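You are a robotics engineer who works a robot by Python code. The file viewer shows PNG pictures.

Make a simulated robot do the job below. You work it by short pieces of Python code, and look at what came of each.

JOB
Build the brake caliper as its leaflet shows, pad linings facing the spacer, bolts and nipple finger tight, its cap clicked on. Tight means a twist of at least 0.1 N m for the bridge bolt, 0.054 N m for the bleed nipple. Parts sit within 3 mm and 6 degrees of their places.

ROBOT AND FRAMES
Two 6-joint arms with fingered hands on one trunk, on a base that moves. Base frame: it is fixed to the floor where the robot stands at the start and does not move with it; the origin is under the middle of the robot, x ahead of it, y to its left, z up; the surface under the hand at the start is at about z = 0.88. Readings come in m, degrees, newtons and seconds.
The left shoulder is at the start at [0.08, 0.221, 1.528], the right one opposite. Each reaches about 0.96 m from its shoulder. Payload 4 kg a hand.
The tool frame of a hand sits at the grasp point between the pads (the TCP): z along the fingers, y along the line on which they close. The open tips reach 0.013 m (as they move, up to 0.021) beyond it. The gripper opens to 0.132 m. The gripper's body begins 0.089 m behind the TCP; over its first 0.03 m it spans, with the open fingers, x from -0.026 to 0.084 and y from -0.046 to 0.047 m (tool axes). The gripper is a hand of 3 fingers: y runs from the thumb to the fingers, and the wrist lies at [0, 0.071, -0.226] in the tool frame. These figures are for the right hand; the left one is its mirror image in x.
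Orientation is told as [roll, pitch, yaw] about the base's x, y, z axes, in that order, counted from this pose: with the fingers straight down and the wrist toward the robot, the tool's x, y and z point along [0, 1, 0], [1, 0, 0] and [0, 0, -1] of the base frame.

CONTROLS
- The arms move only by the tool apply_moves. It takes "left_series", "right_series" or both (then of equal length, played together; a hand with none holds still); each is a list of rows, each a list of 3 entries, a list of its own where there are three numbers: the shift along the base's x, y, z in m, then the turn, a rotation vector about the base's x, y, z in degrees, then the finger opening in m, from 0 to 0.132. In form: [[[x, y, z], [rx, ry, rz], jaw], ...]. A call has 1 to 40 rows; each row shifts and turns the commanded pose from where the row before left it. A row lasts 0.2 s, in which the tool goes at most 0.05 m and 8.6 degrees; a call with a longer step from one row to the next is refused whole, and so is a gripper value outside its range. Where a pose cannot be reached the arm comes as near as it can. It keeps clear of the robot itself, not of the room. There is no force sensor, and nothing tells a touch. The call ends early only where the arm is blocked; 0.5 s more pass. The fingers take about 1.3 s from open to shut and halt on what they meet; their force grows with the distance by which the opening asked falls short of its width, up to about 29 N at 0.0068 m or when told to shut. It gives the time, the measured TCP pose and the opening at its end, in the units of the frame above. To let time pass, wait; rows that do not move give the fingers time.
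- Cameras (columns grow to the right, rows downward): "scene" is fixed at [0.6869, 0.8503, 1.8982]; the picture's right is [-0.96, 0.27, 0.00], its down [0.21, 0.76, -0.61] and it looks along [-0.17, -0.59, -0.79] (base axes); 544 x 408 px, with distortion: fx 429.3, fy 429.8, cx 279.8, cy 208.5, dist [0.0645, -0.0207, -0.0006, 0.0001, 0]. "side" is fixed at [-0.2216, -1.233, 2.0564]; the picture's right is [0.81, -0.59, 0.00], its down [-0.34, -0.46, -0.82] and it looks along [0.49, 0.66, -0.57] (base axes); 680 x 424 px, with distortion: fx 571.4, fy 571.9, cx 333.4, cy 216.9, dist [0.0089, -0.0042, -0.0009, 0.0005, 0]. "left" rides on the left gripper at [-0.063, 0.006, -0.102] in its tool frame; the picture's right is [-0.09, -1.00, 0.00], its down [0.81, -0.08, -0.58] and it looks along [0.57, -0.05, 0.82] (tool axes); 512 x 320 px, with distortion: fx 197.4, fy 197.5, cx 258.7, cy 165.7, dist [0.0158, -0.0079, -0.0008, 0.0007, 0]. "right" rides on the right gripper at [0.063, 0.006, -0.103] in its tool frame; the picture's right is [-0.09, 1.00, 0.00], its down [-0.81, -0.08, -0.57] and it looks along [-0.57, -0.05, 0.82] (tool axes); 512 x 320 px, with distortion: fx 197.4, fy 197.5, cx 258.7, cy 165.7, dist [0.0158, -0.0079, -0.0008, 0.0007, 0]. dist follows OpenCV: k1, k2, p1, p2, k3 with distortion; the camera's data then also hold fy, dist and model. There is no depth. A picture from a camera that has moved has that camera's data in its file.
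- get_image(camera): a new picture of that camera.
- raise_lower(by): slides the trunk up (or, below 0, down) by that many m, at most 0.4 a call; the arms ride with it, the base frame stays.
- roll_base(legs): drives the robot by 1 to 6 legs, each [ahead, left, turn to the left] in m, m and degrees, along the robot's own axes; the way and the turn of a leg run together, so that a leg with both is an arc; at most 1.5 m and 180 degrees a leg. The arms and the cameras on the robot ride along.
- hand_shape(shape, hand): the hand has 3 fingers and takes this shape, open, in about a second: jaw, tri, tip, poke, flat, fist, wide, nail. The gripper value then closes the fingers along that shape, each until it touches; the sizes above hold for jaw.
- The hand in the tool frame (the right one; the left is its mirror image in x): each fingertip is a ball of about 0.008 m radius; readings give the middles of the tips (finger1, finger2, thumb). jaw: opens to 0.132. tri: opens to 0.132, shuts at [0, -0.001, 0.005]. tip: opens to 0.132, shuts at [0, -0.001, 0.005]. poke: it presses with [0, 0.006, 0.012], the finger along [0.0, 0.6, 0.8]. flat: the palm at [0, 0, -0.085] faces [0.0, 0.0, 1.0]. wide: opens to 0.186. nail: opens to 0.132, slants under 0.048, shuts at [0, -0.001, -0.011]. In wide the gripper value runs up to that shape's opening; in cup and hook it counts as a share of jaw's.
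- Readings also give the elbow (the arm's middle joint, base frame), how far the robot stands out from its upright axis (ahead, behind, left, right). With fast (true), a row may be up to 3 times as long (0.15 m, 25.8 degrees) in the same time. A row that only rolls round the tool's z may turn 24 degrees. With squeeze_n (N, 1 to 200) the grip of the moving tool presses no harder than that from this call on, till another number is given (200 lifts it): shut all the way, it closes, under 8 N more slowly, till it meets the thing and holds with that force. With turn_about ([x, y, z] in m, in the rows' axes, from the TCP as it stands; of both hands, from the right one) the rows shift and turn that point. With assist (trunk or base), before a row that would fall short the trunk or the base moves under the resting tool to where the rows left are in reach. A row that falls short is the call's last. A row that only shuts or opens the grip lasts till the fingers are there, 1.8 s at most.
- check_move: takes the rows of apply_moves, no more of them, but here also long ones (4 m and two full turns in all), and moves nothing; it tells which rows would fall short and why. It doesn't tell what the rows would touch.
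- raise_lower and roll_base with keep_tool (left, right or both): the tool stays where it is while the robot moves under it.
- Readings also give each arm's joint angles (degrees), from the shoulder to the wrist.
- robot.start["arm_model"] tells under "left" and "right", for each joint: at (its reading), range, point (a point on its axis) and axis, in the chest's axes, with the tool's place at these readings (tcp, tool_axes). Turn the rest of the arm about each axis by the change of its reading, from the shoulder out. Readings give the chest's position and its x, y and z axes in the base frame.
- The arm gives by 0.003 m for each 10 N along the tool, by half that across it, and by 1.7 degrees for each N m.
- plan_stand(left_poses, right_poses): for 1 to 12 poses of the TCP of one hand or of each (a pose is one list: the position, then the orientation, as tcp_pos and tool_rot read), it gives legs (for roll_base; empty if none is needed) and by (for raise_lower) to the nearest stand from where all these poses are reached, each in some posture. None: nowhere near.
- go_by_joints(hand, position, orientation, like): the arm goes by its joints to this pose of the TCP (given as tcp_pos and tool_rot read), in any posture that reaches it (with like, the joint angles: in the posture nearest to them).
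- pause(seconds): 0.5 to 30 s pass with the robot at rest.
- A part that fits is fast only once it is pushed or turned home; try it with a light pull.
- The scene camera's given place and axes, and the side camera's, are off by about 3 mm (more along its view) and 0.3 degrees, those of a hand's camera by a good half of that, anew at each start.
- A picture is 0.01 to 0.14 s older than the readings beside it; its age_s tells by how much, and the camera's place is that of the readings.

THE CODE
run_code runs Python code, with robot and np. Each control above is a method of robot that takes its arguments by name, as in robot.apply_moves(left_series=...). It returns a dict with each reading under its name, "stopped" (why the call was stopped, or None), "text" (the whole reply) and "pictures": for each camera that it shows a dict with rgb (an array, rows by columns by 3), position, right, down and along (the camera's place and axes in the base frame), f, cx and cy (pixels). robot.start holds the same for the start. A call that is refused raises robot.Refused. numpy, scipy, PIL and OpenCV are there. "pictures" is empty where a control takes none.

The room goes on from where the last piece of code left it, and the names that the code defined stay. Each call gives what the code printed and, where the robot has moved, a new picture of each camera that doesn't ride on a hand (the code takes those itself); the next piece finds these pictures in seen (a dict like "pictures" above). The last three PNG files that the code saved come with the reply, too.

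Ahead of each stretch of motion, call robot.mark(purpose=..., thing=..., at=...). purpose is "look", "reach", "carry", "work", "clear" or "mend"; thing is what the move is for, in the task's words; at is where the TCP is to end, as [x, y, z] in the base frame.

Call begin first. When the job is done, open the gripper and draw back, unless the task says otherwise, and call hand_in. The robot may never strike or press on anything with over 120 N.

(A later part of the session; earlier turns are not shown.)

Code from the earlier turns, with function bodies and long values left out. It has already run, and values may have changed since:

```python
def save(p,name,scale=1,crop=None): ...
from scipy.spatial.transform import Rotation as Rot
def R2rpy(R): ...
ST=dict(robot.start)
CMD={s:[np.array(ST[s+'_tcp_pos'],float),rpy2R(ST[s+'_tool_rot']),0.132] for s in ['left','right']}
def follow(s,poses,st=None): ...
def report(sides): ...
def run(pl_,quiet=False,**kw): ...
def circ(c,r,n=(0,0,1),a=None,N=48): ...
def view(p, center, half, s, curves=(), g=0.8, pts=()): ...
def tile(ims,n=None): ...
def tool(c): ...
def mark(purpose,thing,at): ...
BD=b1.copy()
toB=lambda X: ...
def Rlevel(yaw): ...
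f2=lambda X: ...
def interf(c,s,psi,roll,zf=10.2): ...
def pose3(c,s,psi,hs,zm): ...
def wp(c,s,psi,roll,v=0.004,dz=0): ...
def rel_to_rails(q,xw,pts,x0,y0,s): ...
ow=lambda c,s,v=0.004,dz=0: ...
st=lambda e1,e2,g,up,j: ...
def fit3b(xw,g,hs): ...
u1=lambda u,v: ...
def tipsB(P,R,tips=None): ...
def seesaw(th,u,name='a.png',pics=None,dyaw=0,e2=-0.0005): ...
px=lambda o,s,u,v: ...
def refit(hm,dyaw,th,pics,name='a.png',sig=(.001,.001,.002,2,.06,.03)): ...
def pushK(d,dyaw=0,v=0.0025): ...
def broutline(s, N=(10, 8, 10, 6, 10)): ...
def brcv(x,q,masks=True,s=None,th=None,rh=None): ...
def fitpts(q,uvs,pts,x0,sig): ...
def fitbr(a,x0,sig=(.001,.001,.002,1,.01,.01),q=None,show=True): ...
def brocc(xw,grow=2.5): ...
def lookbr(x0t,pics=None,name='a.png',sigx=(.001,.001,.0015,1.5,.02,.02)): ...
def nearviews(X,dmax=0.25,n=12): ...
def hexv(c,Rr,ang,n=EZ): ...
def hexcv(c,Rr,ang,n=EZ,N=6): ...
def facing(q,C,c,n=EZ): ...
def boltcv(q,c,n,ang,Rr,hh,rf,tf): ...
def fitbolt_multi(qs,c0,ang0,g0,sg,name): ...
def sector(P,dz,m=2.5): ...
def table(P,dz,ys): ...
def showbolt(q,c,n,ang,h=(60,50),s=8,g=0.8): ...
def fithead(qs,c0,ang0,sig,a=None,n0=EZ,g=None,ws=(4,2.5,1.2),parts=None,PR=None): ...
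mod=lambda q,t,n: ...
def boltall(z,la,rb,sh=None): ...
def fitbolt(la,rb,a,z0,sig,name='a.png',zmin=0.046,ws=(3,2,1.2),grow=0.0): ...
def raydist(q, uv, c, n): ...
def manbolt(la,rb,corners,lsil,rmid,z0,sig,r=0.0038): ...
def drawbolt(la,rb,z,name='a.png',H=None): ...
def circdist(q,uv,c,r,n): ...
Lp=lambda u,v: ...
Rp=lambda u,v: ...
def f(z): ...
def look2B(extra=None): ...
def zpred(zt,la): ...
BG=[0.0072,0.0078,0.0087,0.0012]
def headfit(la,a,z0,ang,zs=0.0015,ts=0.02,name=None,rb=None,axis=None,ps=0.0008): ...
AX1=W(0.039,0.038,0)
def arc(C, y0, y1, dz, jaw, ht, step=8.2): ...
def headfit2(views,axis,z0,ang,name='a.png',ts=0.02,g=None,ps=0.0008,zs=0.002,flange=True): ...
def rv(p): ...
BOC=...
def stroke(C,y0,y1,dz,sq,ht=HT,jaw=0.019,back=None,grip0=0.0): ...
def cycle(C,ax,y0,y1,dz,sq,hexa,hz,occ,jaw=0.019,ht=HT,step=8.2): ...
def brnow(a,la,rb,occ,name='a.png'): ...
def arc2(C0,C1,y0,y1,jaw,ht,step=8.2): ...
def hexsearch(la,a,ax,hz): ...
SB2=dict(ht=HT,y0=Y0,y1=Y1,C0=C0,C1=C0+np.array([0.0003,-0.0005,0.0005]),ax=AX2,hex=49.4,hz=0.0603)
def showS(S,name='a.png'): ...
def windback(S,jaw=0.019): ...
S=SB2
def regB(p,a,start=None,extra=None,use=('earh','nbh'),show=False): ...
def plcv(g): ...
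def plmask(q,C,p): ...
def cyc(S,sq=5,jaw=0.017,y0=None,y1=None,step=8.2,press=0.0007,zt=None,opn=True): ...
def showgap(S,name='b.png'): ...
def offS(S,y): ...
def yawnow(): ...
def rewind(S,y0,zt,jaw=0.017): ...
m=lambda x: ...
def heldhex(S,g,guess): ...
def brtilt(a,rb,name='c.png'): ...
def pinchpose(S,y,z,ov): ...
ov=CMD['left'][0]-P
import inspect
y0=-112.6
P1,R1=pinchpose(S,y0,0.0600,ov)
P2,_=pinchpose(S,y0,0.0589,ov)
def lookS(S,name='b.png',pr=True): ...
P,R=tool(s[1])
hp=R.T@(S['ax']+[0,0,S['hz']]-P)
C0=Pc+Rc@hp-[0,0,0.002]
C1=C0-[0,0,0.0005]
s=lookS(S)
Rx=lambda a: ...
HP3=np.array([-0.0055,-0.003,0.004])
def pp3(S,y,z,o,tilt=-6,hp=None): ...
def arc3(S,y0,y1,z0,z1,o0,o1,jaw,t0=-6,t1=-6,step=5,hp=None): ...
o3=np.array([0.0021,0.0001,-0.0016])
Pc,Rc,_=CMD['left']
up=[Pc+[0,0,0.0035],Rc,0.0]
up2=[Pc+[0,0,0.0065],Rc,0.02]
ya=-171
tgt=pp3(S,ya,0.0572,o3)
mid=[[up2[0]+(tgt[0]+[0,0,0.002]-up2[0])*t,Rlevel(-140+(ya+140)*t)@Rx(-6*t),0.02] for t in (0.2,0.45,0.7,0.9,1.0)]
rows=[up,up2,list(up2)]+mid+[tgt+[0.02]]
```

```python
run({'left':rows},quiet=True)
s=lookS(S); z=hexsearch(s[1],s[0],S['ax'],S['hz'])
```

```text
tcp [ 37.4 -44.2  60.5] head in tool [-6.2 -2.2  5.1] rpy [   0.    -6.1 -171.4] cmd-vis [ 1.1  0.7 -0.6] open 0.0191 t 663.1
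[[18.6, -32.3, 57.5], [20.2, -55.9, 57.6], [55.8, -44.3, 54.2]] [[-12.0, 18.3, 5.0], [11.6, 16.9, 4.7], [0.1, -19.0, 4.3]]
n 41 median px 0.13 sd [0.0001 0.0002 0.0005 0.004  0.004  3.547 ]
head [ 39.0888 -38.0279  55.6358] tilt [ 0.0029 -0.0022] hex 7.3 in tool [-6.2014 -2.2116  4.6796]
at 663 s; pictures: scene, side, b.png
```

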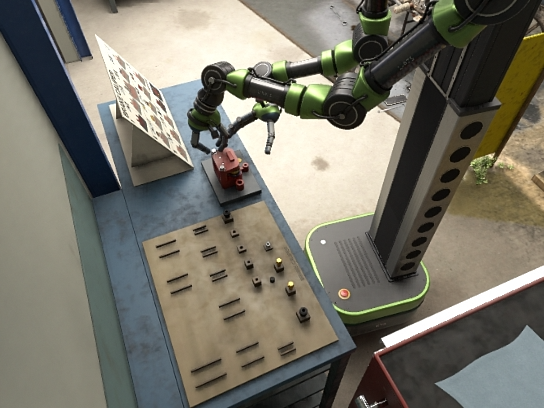

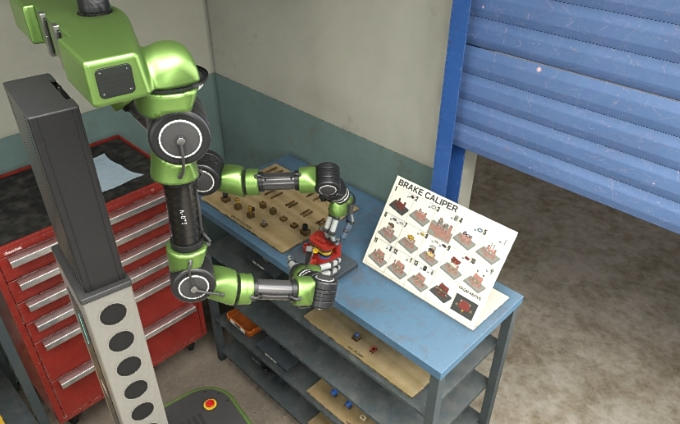

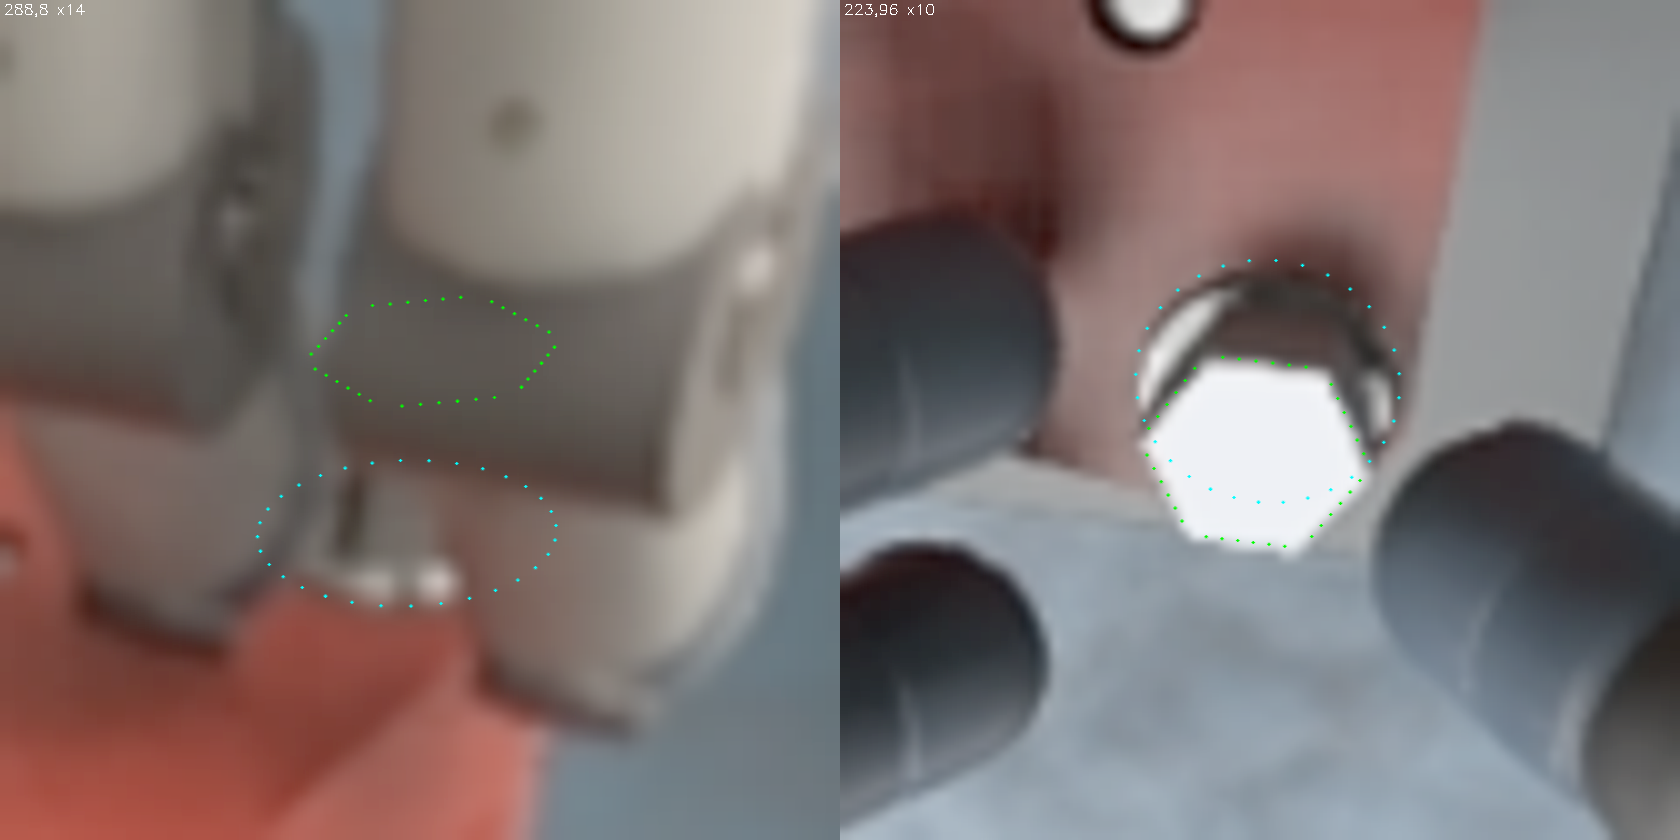

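```python
Pc,Rc,_=CMD['left']
run({'left':[[Pc,Rc,0.0],[Pc-[0,0,0.002],Rc,0.0],[Pc-[0,0,0.0045],Rc,0.0]]},quiet=True,squeeze_n=6)
s=lookS(S)
```

```text
tcp [ 37.9 -44.   58.5] head in tool [-6.  -1.5  3.1] rpy [   0.1   -5.9 -171.3] cmd-vis [ 0.6  0.4 -3.1] open 0.0067 t 665.1
[[28.6, -31.9, 54.5], [32.1, -55.8, 55.0], [52.1, -44.1, 53.3]] [[-12.2, 8.8, 4.9], [11.8, 5.5, 4.1], [0.2, -14.6, 3.7]]
at 665 s; pictures: scene, side, b.png
```

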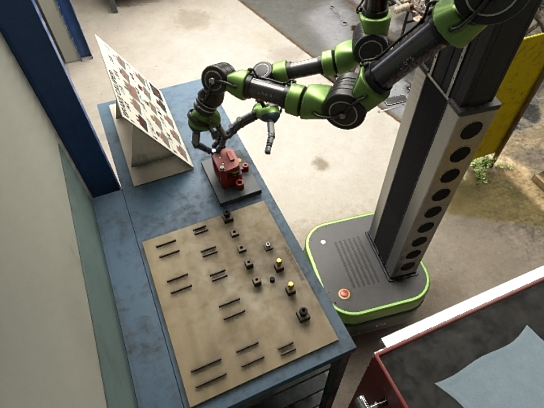

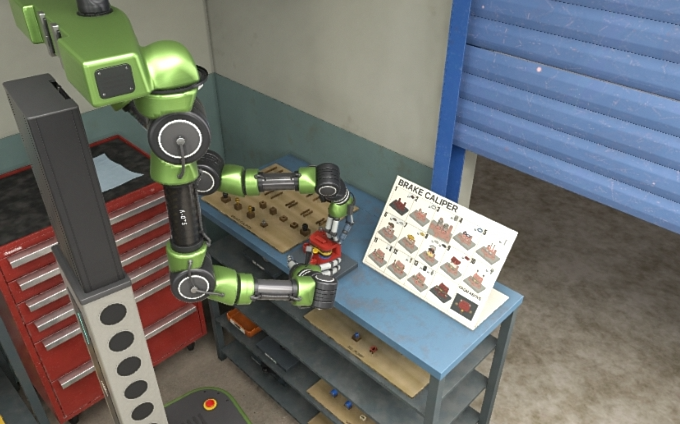

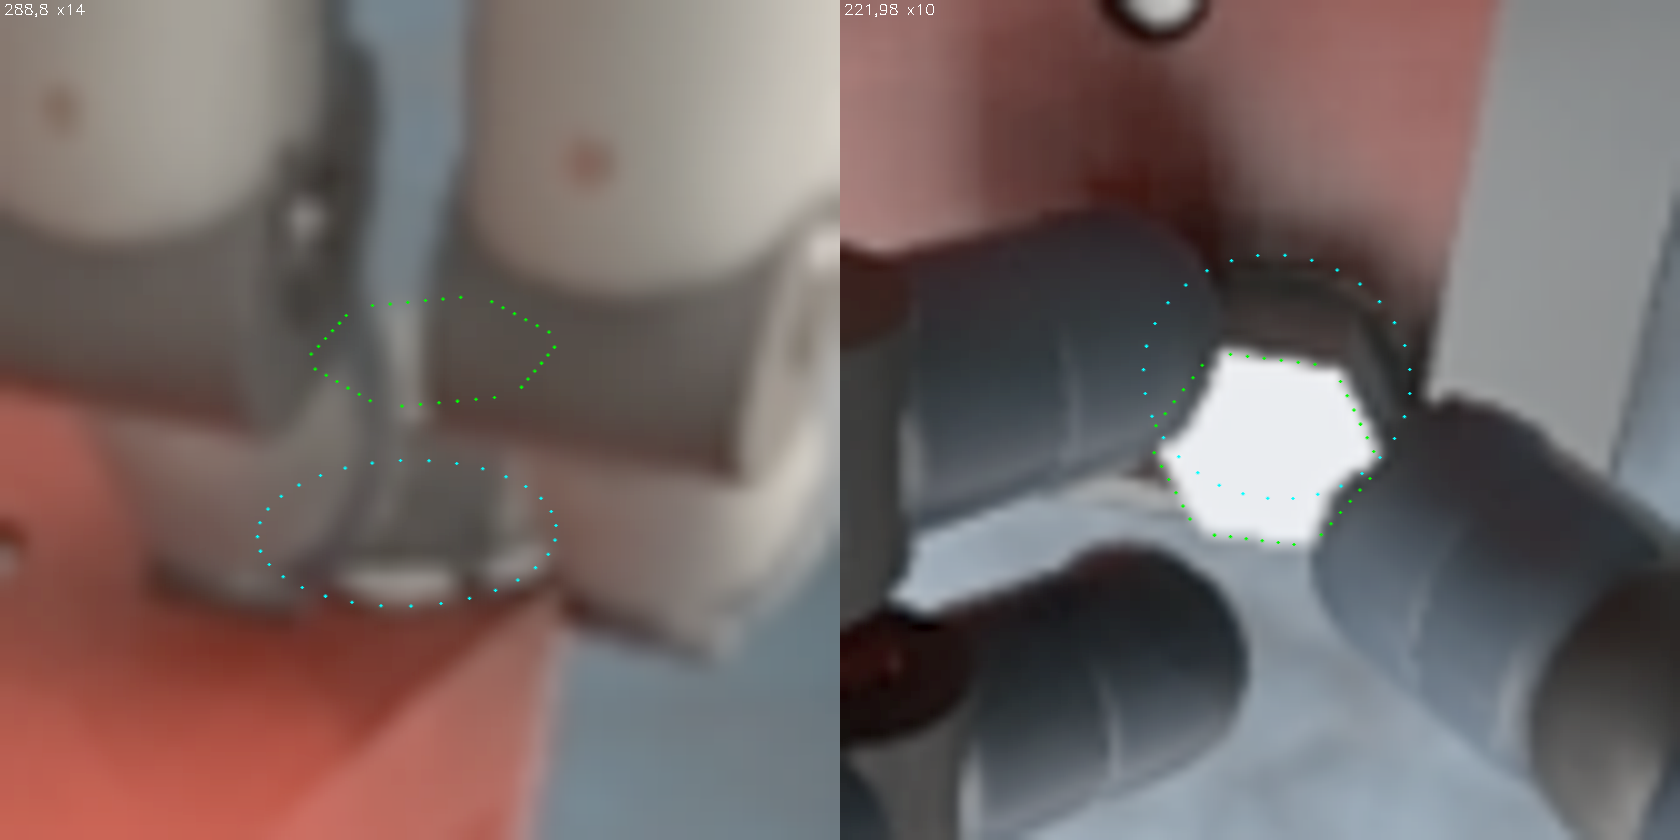

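```python
P,R=tool(s[1]); hp=R.T@(S['ax']+[0,0,0.054]-P)
Pc,Rc,_=CMD['left']; C0=Pc+Rc@hp-[0,0,0.0008]
Rz=lambda a: Rot.from_euler('z',a,degrees=True).as_matrix()
def twist(C0,Rc,hp,da,step=5,jaw=0.0,dz=0.0):
    n=int(np.ceil(abs(da)/step))+1; u=np.r_[0.5,np.ones(n-2),0.5]; u=np.cumsum(u)/u.sum()
    return [[C0+[0,0,dz*t]-Rz(da*t)@Rc@hp,Rz(da*t)@Rc,jaw] for t in u]
run({'left':[[C0-Rc@hp,Rc,0.0]]+twist(C0,Rc,hp,-28)},quiet=True,squeeze_n=29)
s=lookS(S); z=hexsearch(s[1],s[0],S['ax'],S['hz']); print(ST['left_tool_rot'],R2rpy(CMD['left'][1]))
```

```text
tcp [ 33.1 -46.6  58.5] head in tool [-10.4  -1.5   3.1] rpy [  0.2  -6.  160.4] cmd-vis [ 2.2  4.4 -3.9] open 0.0057 t 667.2
[[28.9, -31.6, 54.4], [32.4, -59.8, 59.0], [41.4, -50.9, 55.4]] [[-11.3, 10.3, 5.2], [12.0, -5.5, -1.0], [-0.1, -9.6, 2.1]]
n 27 median px 0.08 sd [0.0001 0.0002 0.0005 0.004  0.004  4.1349]
head [ 38.9905 -38.0197  55.8741] tilt [-0.0025  0.004 ] hex 7.4 in tool [-10.3498  -1.4417   2.4556]
[0.3, -6.0, 160.6] [  0.  -6. 161.]
at 667 s; pictures: scene, side, b.png
```

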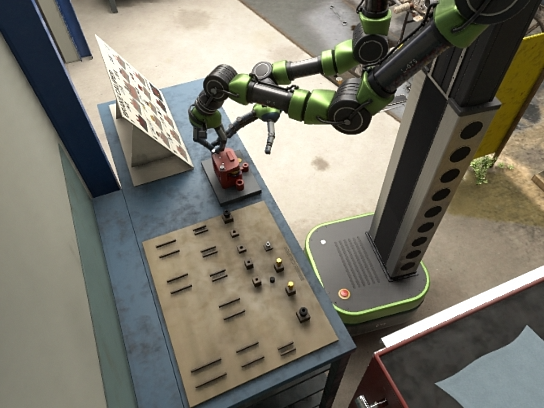

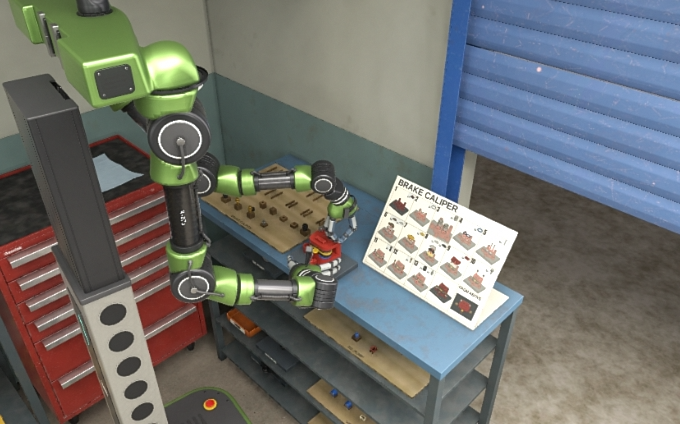

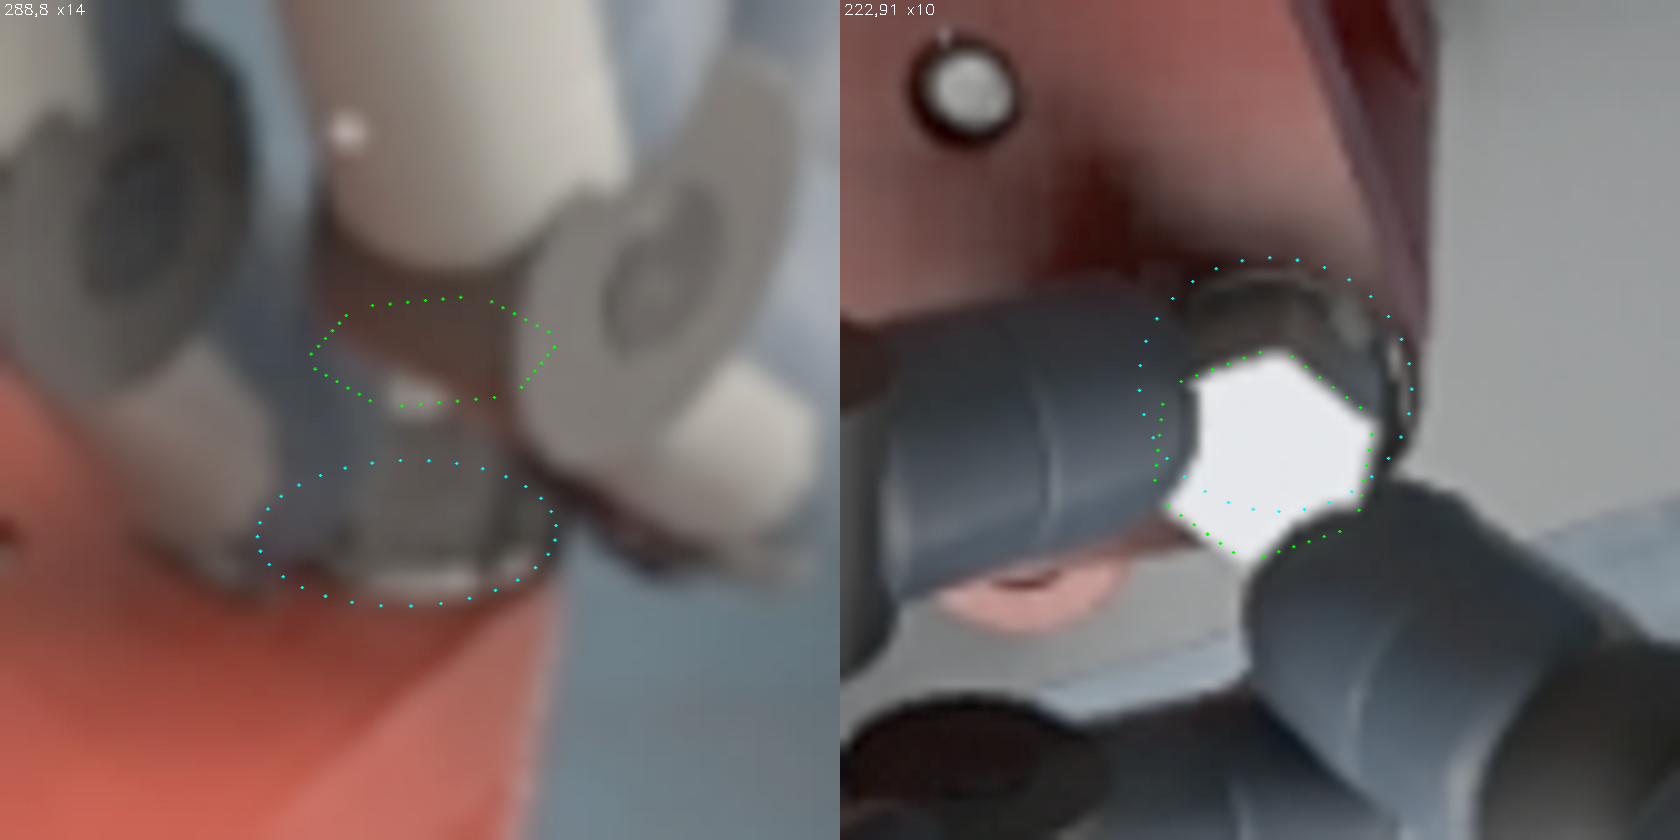

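```python
SB2['hex']=7.4; SB2['hz']=0.0555
SB1=dict(ht=np.array([0,0.0043,0]),y0=-82,y1=-197,ax=AX1.copy(),hex=23.7,hz=0.058,zt=0.0614,o0=np.array([0.001,-0.0005,-0.0006]),o1=np.array([0.002,-0.0003,-0.0012]))
print(toB(AX1)*1e3)
S=SB1
Pc,Rc,_=CMD['left']; P,R=tool(s[1])
Pa=P+[0.001,0.0015,0.001]
end=S['ax']+[0,0,0.0665]+S['o0']-Rlevel(-82)@S['ht']
rows=[[Pa,Rc,0.0],[Pa+[0,0,0.002],Rc,0.02]]
N=11; P0=Pa+[0,0,0.012]
rows+=[[Pa+[0,0,0.002],Rc,0.02],[P0,Rc,0.02]]
for i in range(1,N+1):
    t=i/N; u=t*t*(3-2*t); h=0.0145*np.sin(np.pi*min(1,t))**0.6 if i<N else 0
    p=P0+(end-P0)*u; p[2]=P0[2]+(end[2]-P0[2])*t+h
    rows.append([p,Rlevel(-199+117*min(1,t*1.1))@Rx(-6*(1-t)),0.02])
for r in rows: print(np.round(toB(r[0])*1e3,1),np.round(R2rpy(r[1])), np.round(tipsB(r[0],r[1],[[-0.012,0.018,0.005],[0.012,0.018,0.005],[0,-0.019,0.004]])).tolist())
print(follow('left',rows)[0])
```

```text
[39. 38.  0.]
[ 34.3 -45.3  59.5] [  0.  -6. 161.] [[24.0, -26.0, 56.0], [12.0, -47.0, 56.0], [51.0, -54.0, 54.0]]
[ 34.3 -45.3  61.5] [  0.  -6. 161.] [[24.0, -26.0, 58.0], [12.0, -47.0, 58.0], [51.0, -54.0, 56.0]]
[ 34.3 -45.3  61.5] [  0.  -6. 161.] [[24.0, -26.0, 58.0], [12.0, -47.0, 58.0], [51.0, -54.0, 56.0]]
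[ 34.3 -45.3  71.5] [  0.  -6. 161.] [[24.0, -26.0, 68.0], [12.0, -47.0, 68.0], [51.0, -54.0, 66.0]]
[ 34.4 -43.2  77.8] [  0.  -5. 173.] [[20.0, -27.0, 74.0], [14.0, -50.0, 74.0], [52.0, -48.0, 72.0]]
[ 34.8 -37.7  80.5] [   0.   -5. -176.] [[17.0, -24.0, 77.0], [16.0, -48.0, 77.0], [53.0, -39.0, 75.0]]
[ 35.3 -29.4  82.2] [   0.   -4. -164.] [[16.0, -20.0, 79.0], [19.0, -44.0, 79.0], [54.0, -27.0, 77.0]]
[ 36.  -19.1  83.2] [   0.   -4. -152.] [[15.0, -14.0, 79.0], [23.0, -36.0, 79.0], [54.0, -13.0, 78.0]]
[36.7 -7.7 83.4] [   0.   -3. -140.] [[15.0, -7.0, 79.0], [27.0, -27.0, 79.0], [53.0, 2.0, 78.0]]
[37.5  4.1 82.9] [   0.   -3. -129.] [[16.0, 0.0, 79.0], [32.0, -17.0, 79.0], [51.0, 17.0, 78.0]]
[38.3 15.5 81.6] [   0.   -2. -117.] [[18.0, 8.0, 77.0], [38.0, -6.0, 77.0], [49.0, 31.0, 77.0]]
[38.9 25.8 79.7] [   0.   -2. -105.] [[21.0, 14.0, 75.0], [43.0, 4.0, 75.0], [46.0, 43.0, 75.0]]
[39.5 34.1 76.9] [  0.  -1. -94.] [[24.0, 19.0, 72.0], [47.0, 14.0, 72.0], [43.0, 53.0, 73.0]]
[39.8 39.6 73.2] [  0.  -1. -82.] [[28.0, 22.0, 68.0], [52.0, 22.0, 68.0], [40.0, 59.0, 69.0]]
[39.9 41.7 65.9] [  0.   0. -82.] [[28.0, 24.0, 61.0], [52.0, 24.0, 61.0], [40.0, 61.0, 62.0]]
1.1114461032763217
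at 667 s; pictures: none, as the robot has not moved
```

```python
w,Q=follow('left',rows)
for q in Q: print(np.round(q))
```

```text
[ -34.   26.    0.   68.  -10.  -61. -162.]
[ -34.   26.    0.   68.  -10.  -61. -162.]
[ -34.   26.    0.   68.  -10.  -61. -162.]
[ -34.   26.    0.   70.   -9.  -63. -163.]
[ -35.   26.    0.   71.  -17.  -66. -149.]
[ -36.   26.    0.   71.  -23.  -70. -137.]
[ -36.   26.    0.   71.  -28.  -75. -126.]
[ -36.   26.    0.   71.  -32.  -81. -115.]
[ -36.   27.    0.   70.  -35.  -86. -106.]
[-35.  27.   0.  68. -37. -92. -96.]
[-35.  28.   0.  67. -38. -98. -87.]
[ -34.   30.    0.   64.  -37. -104.  -78.]
[ -33.   31.    0.   61.  -35. -109.  -68.]
[ -32.   33.    0.   57.  -32. -114.  -57.]
[ -32.   34.    0.   55.  -32. -113.  -57.]
at 667 s; pictures: none, as the robot has not moved
```

```python
S['y0']=-84
end=S['ax']+[0,0,0.0635]+S['o0']-Rlevel(-84)@S['ht']
mark('clear','bridge bolt',P0)
run({'left':rows[:3]},quiet=True)
rows2=[[P0,Rc,0.02]]
N=11
for i in range(1,N+1):
    t=i/N; u=min(1,t*1.1); u=u*u*(3-2*u); h=0.0145*np.sin(np.pi*min(1,t))**0.6 if i<N else 0
    p=P0+(end-P0)*u; p[2]=P0[2]+(end[2]-P0[2])*t+h
    rows2.append([p,Rlevel(-199+115*min(1,t*1.05))@Rx(-6*(1-t)),0.02])
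print(follow('left',rows2)[0], [np.round(toB(r[0])*1e3,1) for r in rows2[-3:]])
mark('reach','bridge bolt',end)
run({'left':rows2},quiet=True,fast=True)
s=lookS(S); z=hexsearch(s[1],s[0],S['ax'],S['hz'])
```

```text
3.2262339429092464 [array([39.9, 39.2, 74.5]), array([40.1, 41.7, 70.5]), array([40.1, 41.7, 62.9])]
tcp [38.6 41.9 64.3] head in tool [0.6 3.8 6.3] rpy [  0.1  -0.1 -84.4] cmd-vis [ 1.5  0.  -1.4] open 0.0203 t 671.5
[[25.5, 24.6, 59.3], [49.8, 23.7, 59.1], [39.6, 60.3, 60.5]] [[-12.3, 17.9, 5.0], [12.1, 17.6, 5.3], [0.1, -18.5, 3.8]]
n 47 median px 0.15 sd [0.0002 0.0002 0.0004 0.004  0.0041 4.2895]
head [38.9898 37.9299 58.1986] tilt [-0.0136 -0.015 ] hex 20.9 in tool [0.5665 3.9117 6.1491]
at 671 s; pictures: scene, side, b.png
```

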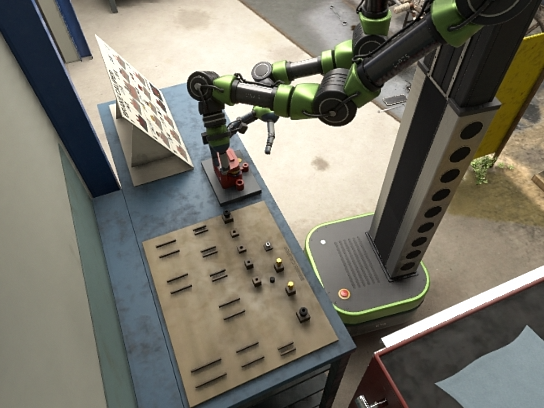

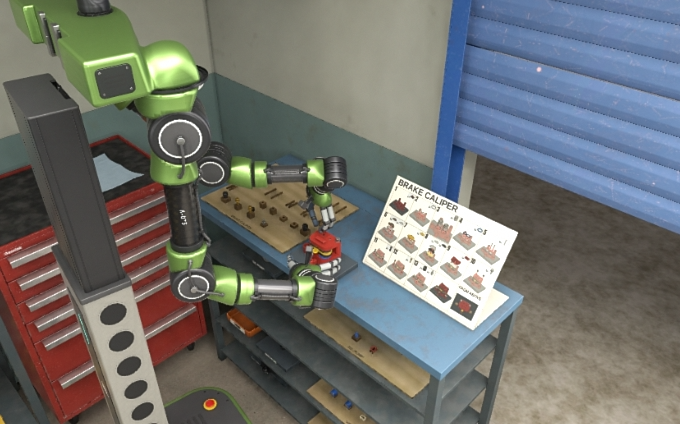

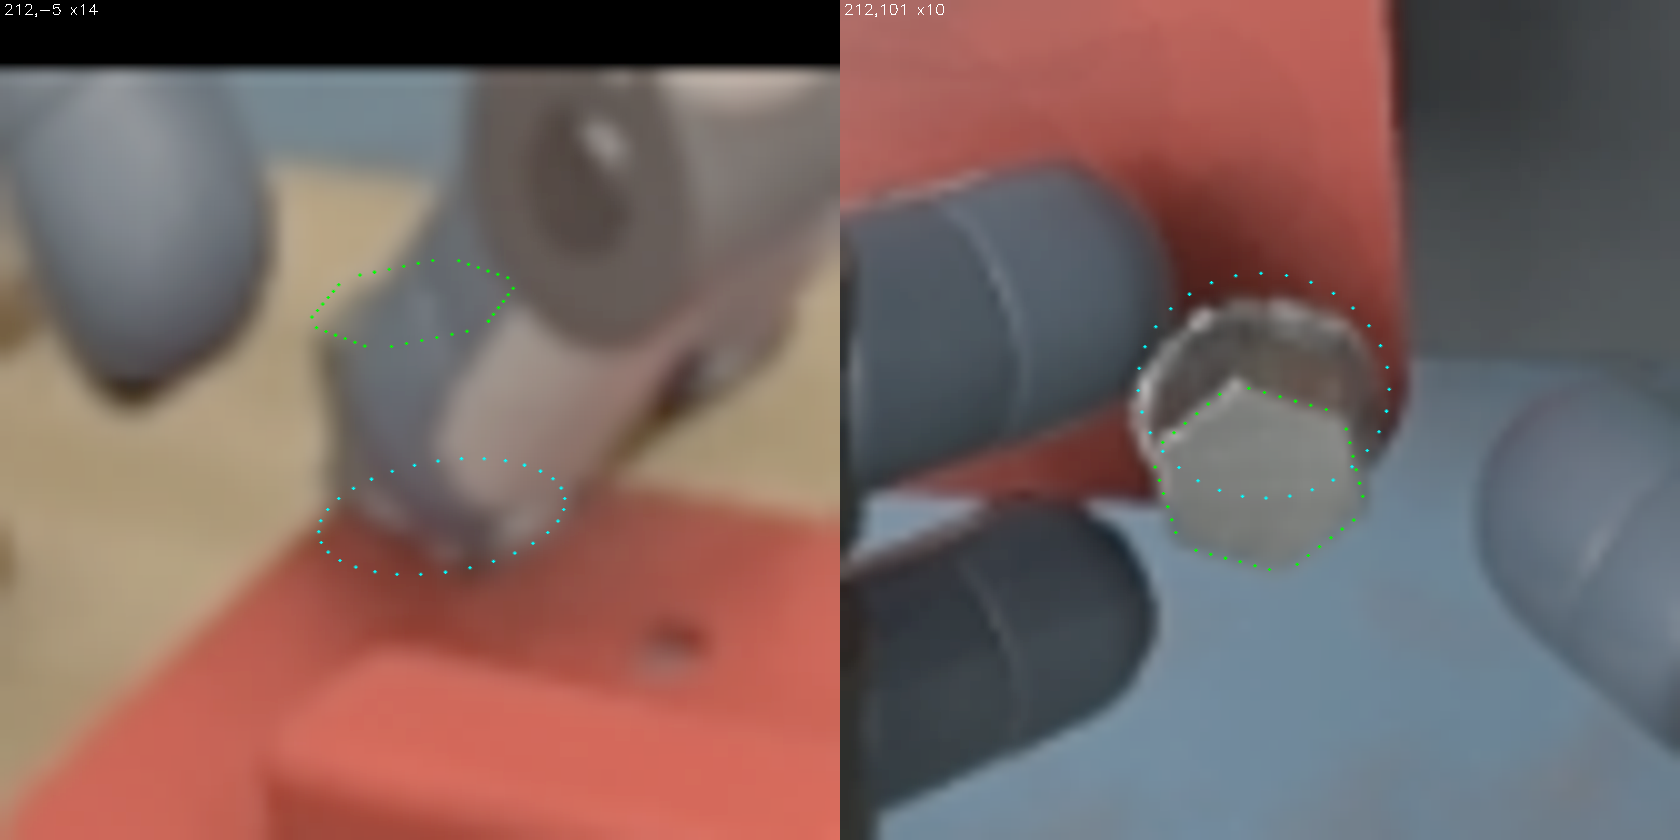

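```python
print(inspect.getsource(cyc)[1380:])
S['y1']=-195; S['o0']=np.array([0.0015,0,-0.0013]); S['o1']=np.array([0.002,0,-0.0013]); S['hex']=z[5]%60; S['hz']=z[2]-BD[2]
tg=S['ax']+[0,0,0.061]
print(follow('left',arc2(tg,tg,-84,-195,0,S['ht']))[0])
mark('work','bridge bolt',tg)
cyc(S,sq=6,jaw=0.017,zt=0.0612); showS(S)
```

```text
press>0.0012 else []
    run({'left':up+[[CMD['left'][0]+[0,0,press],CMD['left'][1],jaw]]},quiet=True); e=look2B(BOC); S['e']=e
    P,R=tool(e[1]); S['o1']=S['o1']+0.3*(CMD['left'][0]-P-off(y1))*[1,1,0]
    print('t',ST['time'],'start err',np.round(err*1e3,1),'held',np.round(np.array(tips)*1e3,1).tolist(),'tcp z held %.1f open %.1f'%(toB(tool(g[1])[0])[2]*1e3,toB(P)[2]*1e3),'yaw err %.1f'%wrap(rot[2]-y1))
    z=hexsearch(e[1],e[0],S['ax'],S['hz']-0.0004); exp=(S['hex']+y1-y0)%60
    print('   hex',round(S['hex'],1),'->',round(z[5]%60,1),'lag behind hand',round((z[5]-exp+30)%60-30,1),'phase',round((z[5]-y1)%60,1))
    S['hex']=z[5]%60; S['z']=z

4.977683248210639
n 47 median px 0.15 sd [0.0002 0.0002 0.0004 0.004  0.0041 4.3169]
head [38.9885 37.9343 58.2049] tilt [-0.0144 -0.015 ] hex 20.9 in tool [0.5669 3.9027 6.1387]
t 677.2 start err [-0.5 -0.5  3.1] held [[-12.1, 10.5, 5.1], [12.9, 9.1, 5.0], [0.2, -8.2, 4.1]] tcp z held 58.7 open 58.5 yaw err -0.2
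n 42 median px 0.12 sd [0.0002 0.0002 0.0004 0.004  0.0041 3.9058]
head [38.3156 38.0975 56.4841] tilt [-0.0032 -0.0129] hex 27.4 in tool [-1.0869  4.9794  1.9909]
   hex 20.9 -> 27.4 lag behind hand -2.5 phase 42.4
at 677 s; pictures: scene, side, a.png
```

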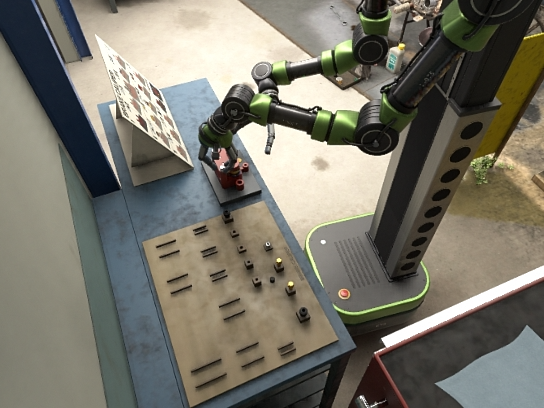

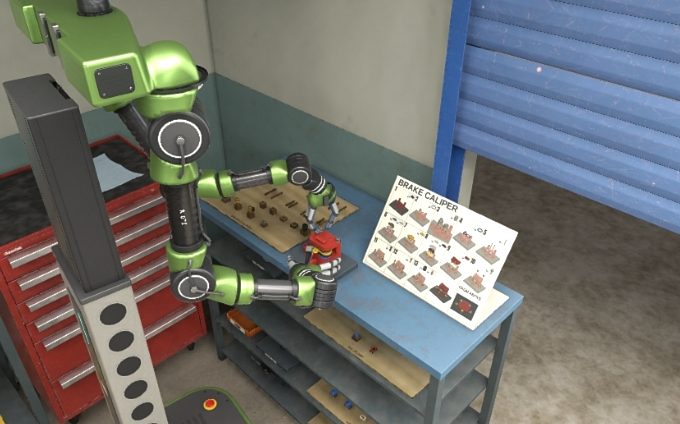

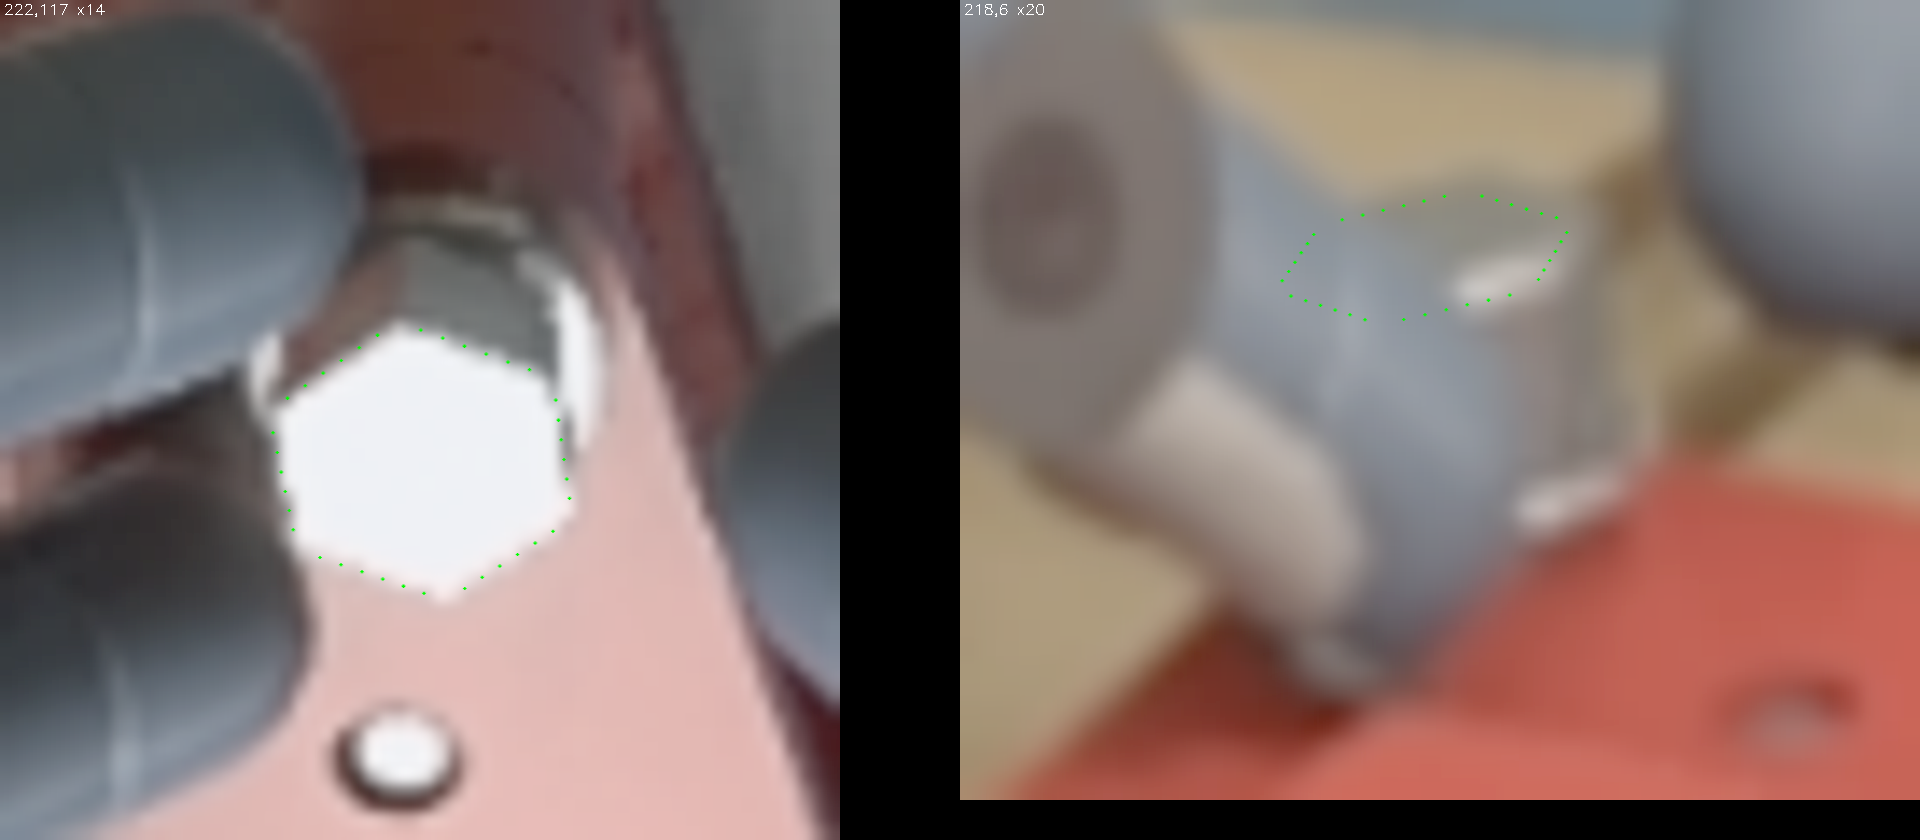

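```python
report(['left'])
S['o1']=S['o1']+[0,0,0.001]; S['hz']=0.0577
cyc(S,sq=6,jaw=0.017,zt=0.0612); showS(S); report(['left']); print(S['o0'],S['o1'])
```

```text
left pos [ 0.6265 -0.0228  0.9893] rot [0.2, 0.2, 164.8] err mm [-0.6 -1.4 -0.1] deg [-0.2 -0.1 -0.2] open 0.0153 q [-28.2, 14.1, 0.0, 84.3, -9.6, -59.2, -165.0] t 677.2
n 43 median px 0.22 sd [0.0002 0.0002 0.0005 0.0041 0.0041 4.4654]
head [38.9672 37.962  57.7166] tilt [-0.0181 -0.0107] hex 26.6 in tool [-1.1842  4.8087  2.9955]
t 685.3 start err [ 1.1  0.6 -0.5] held [[-11.7, 9.7, 4.9], [12.2, 11.6, 4.9], [0.6, -10.4, 3.6]] tcp z held 58.9 open 60.0 yaw err -0.3
n 42 median px 0.11 sd [0.0002 0.0002 0.0004 0.004  0.0041 3.5184]
head [38.1618 38.1255 55.6892] tilt [-0.0048 -0.0147] hex 36.1 in tool [-0.5193  4.4208  4.3201]
   hex 26.6 -> 36.1 lag behind hand 0.6 phase 51.1
left pos [ 0.6261 -0.0214  0.9917] rot [0.3, -0.2, 164.7] err mm [-1.1 -0.3  0.9] deg [-0.2  0.3 -0.3] open 0.0177 q [-28.0, 14.3, 0.0, 84.4, -9.1, -59.9, -165.4] t 685.3
[ 0.0007 -0.0004 -0.0011] [ 0.0024  0.0005 -0.0001]
at 685 s; pictures: scene, side, a.png
```

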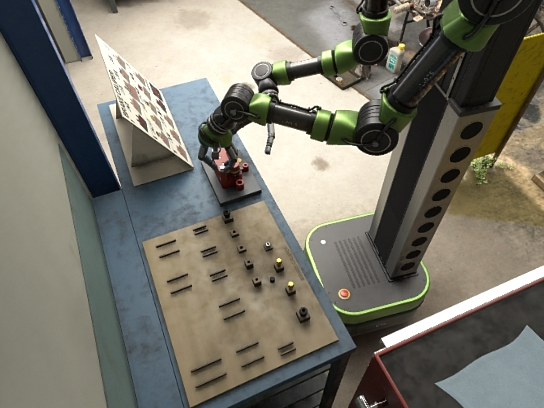

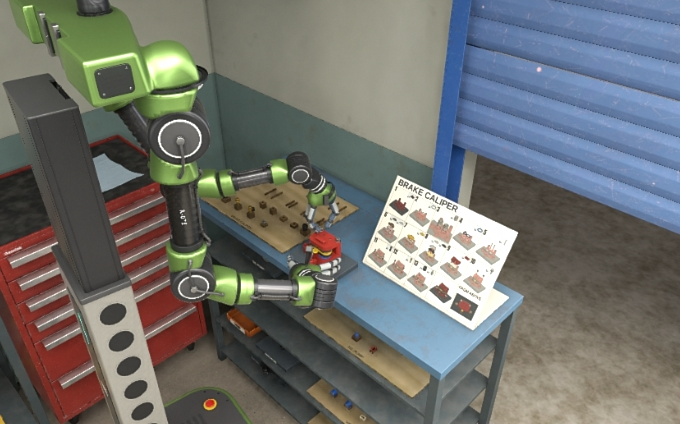

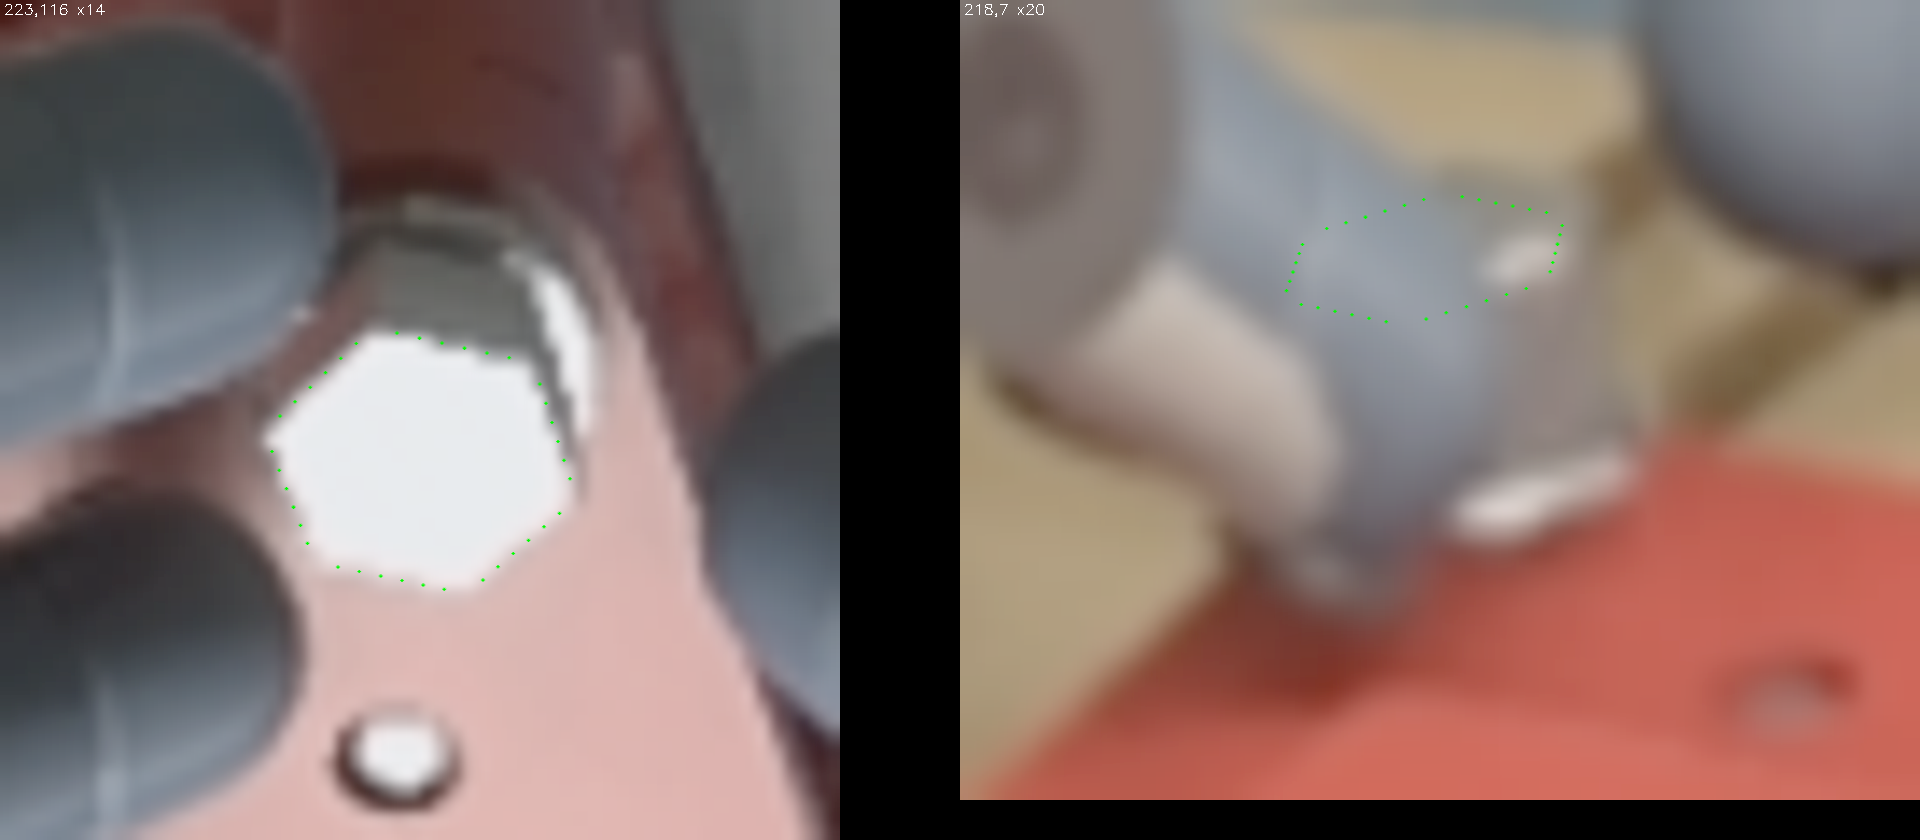

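```python
HZ1=0.0573
for k in range(3):
    h0=S['hex']; S['hz']=HZ1; S['o1'][:2]=[0.002,0.0]
    cyc(S,sq=5,jaw=0.017,zt=0.0611)
    HZ1-=0.00045
    lag=(S['hex']-(h0-111)+30)%60-30
    if abs(lag)>5: break
showS(S); print(S['o0'],S['o1'])
```

```text
n 47 median px 0.15 sd [0.0002 0.0002 0.0004 0.0041 0.004  3.963 ]
head [38.9789 37.8512 57.5067] tilt [-0.0164 -0.0015] hex 33.8 in tool [0.0006 4.1116 4.1335]
t 694.2 start err [ 0.  -0.3  0.5] held [[-12.0, 10.4, 5.9], [12.3, 8.7, 6.1], [0.0, -8.9, 2.2]] tcp z held 61.3 open 59.4 yaw err -0.1
n 40 median px 0.10 sd [0.0002 0.0002 0.0004 0.004  0.004  3.6773]
head [37.9519 38.16   55.1041] tilt [-0.0029 -0.0119] hex 17.6 in tool [-1.017   5.1542  4.3177]
   hex 33.8 -> 17.6 lag behind hand -25.2 phase 32.6
[ 0.0007 -0.0002 -0.0014] [ 0.0022  0.0004 -0.0004]
at 694 s; pictures: scene, side, a.png
```

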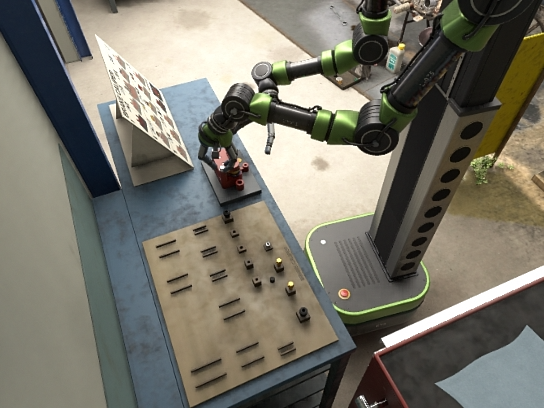

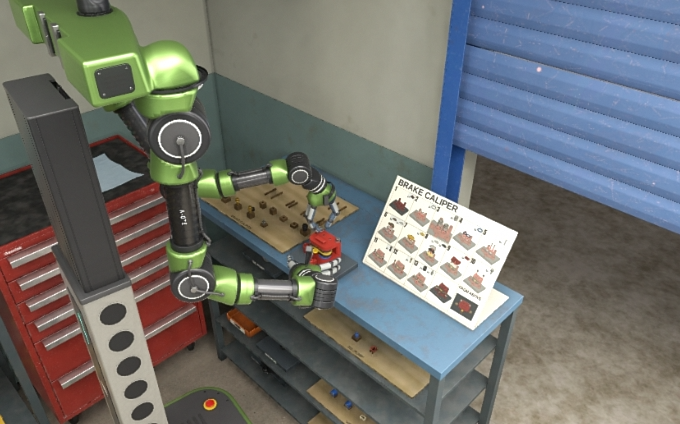

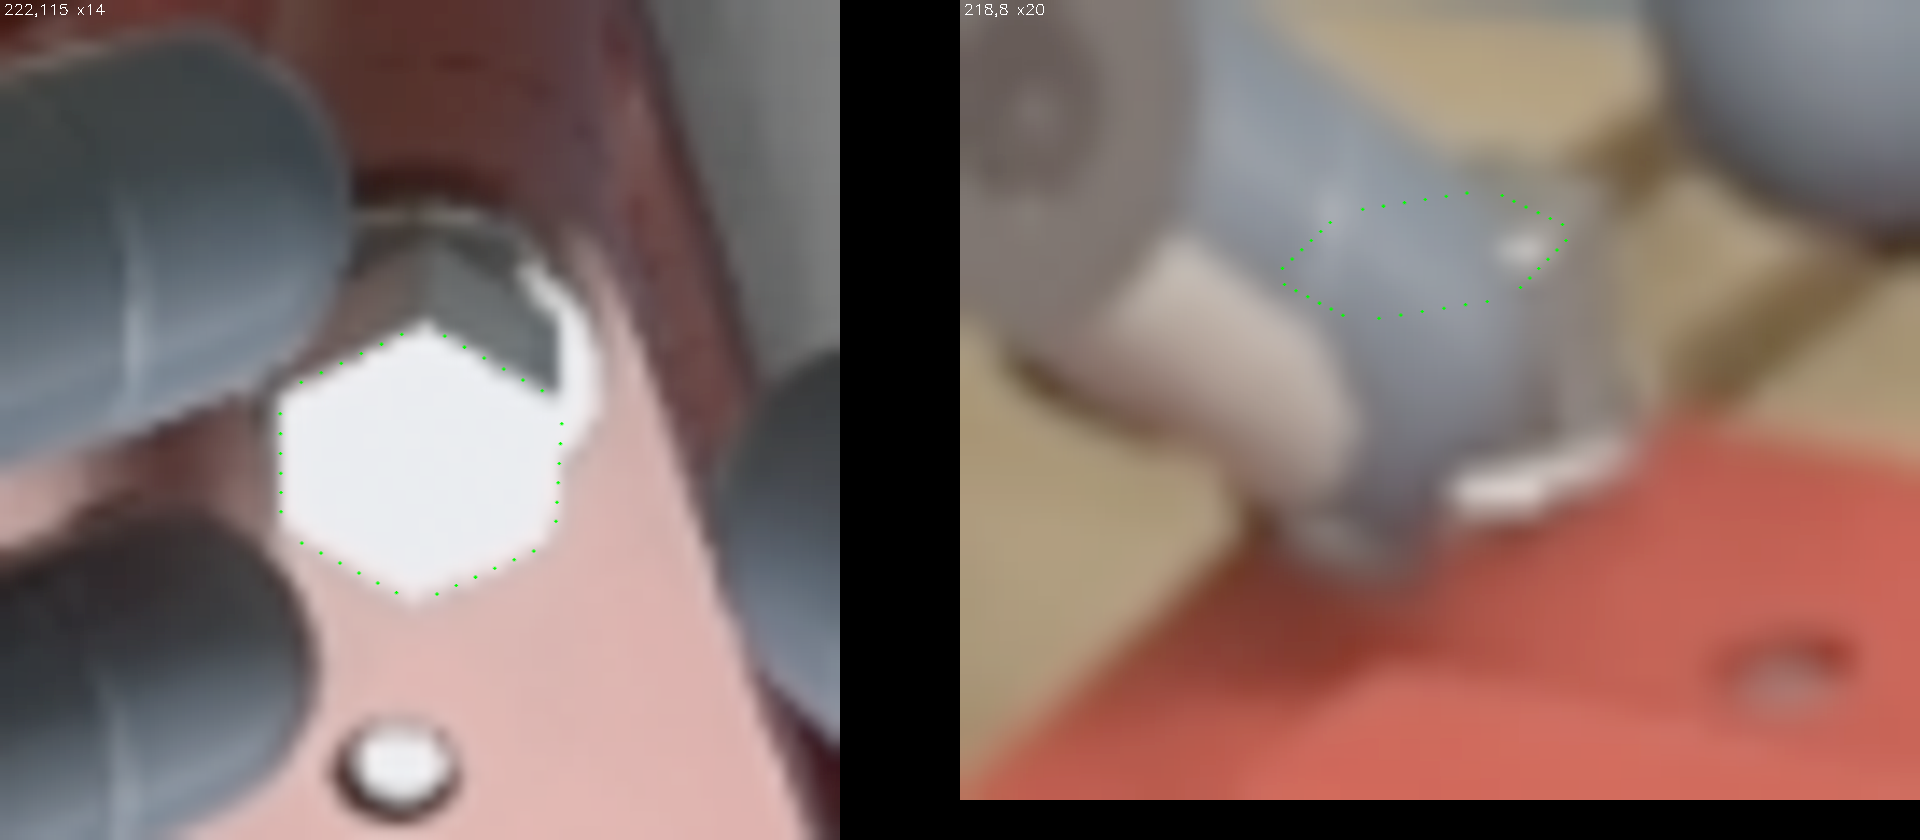

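```python
S['hz']=0.057; S['o1'][:2]=[0.002,0.0]
e=rewind(S,-84,0.0609); print(S['hz'],S['hex']); showgap(S,'b.png')
```

```text
hand err [-0.7 -0.2  1. ] bridge [0.0001 0.     0.556 ]
n 44 median px 0.15 sd [0.0002 0.0002 0.0004 0.0041 0.0041 4.2152]
head [38.9642 37.7076 57.2659] tilt [-0.0199 -0.0098] hex 17.4 in tool [0.7351 4.4567 4.6739]
0.05726588649753728 17.400671551025642
at 697 s; pictures: scene, side, b.png
```

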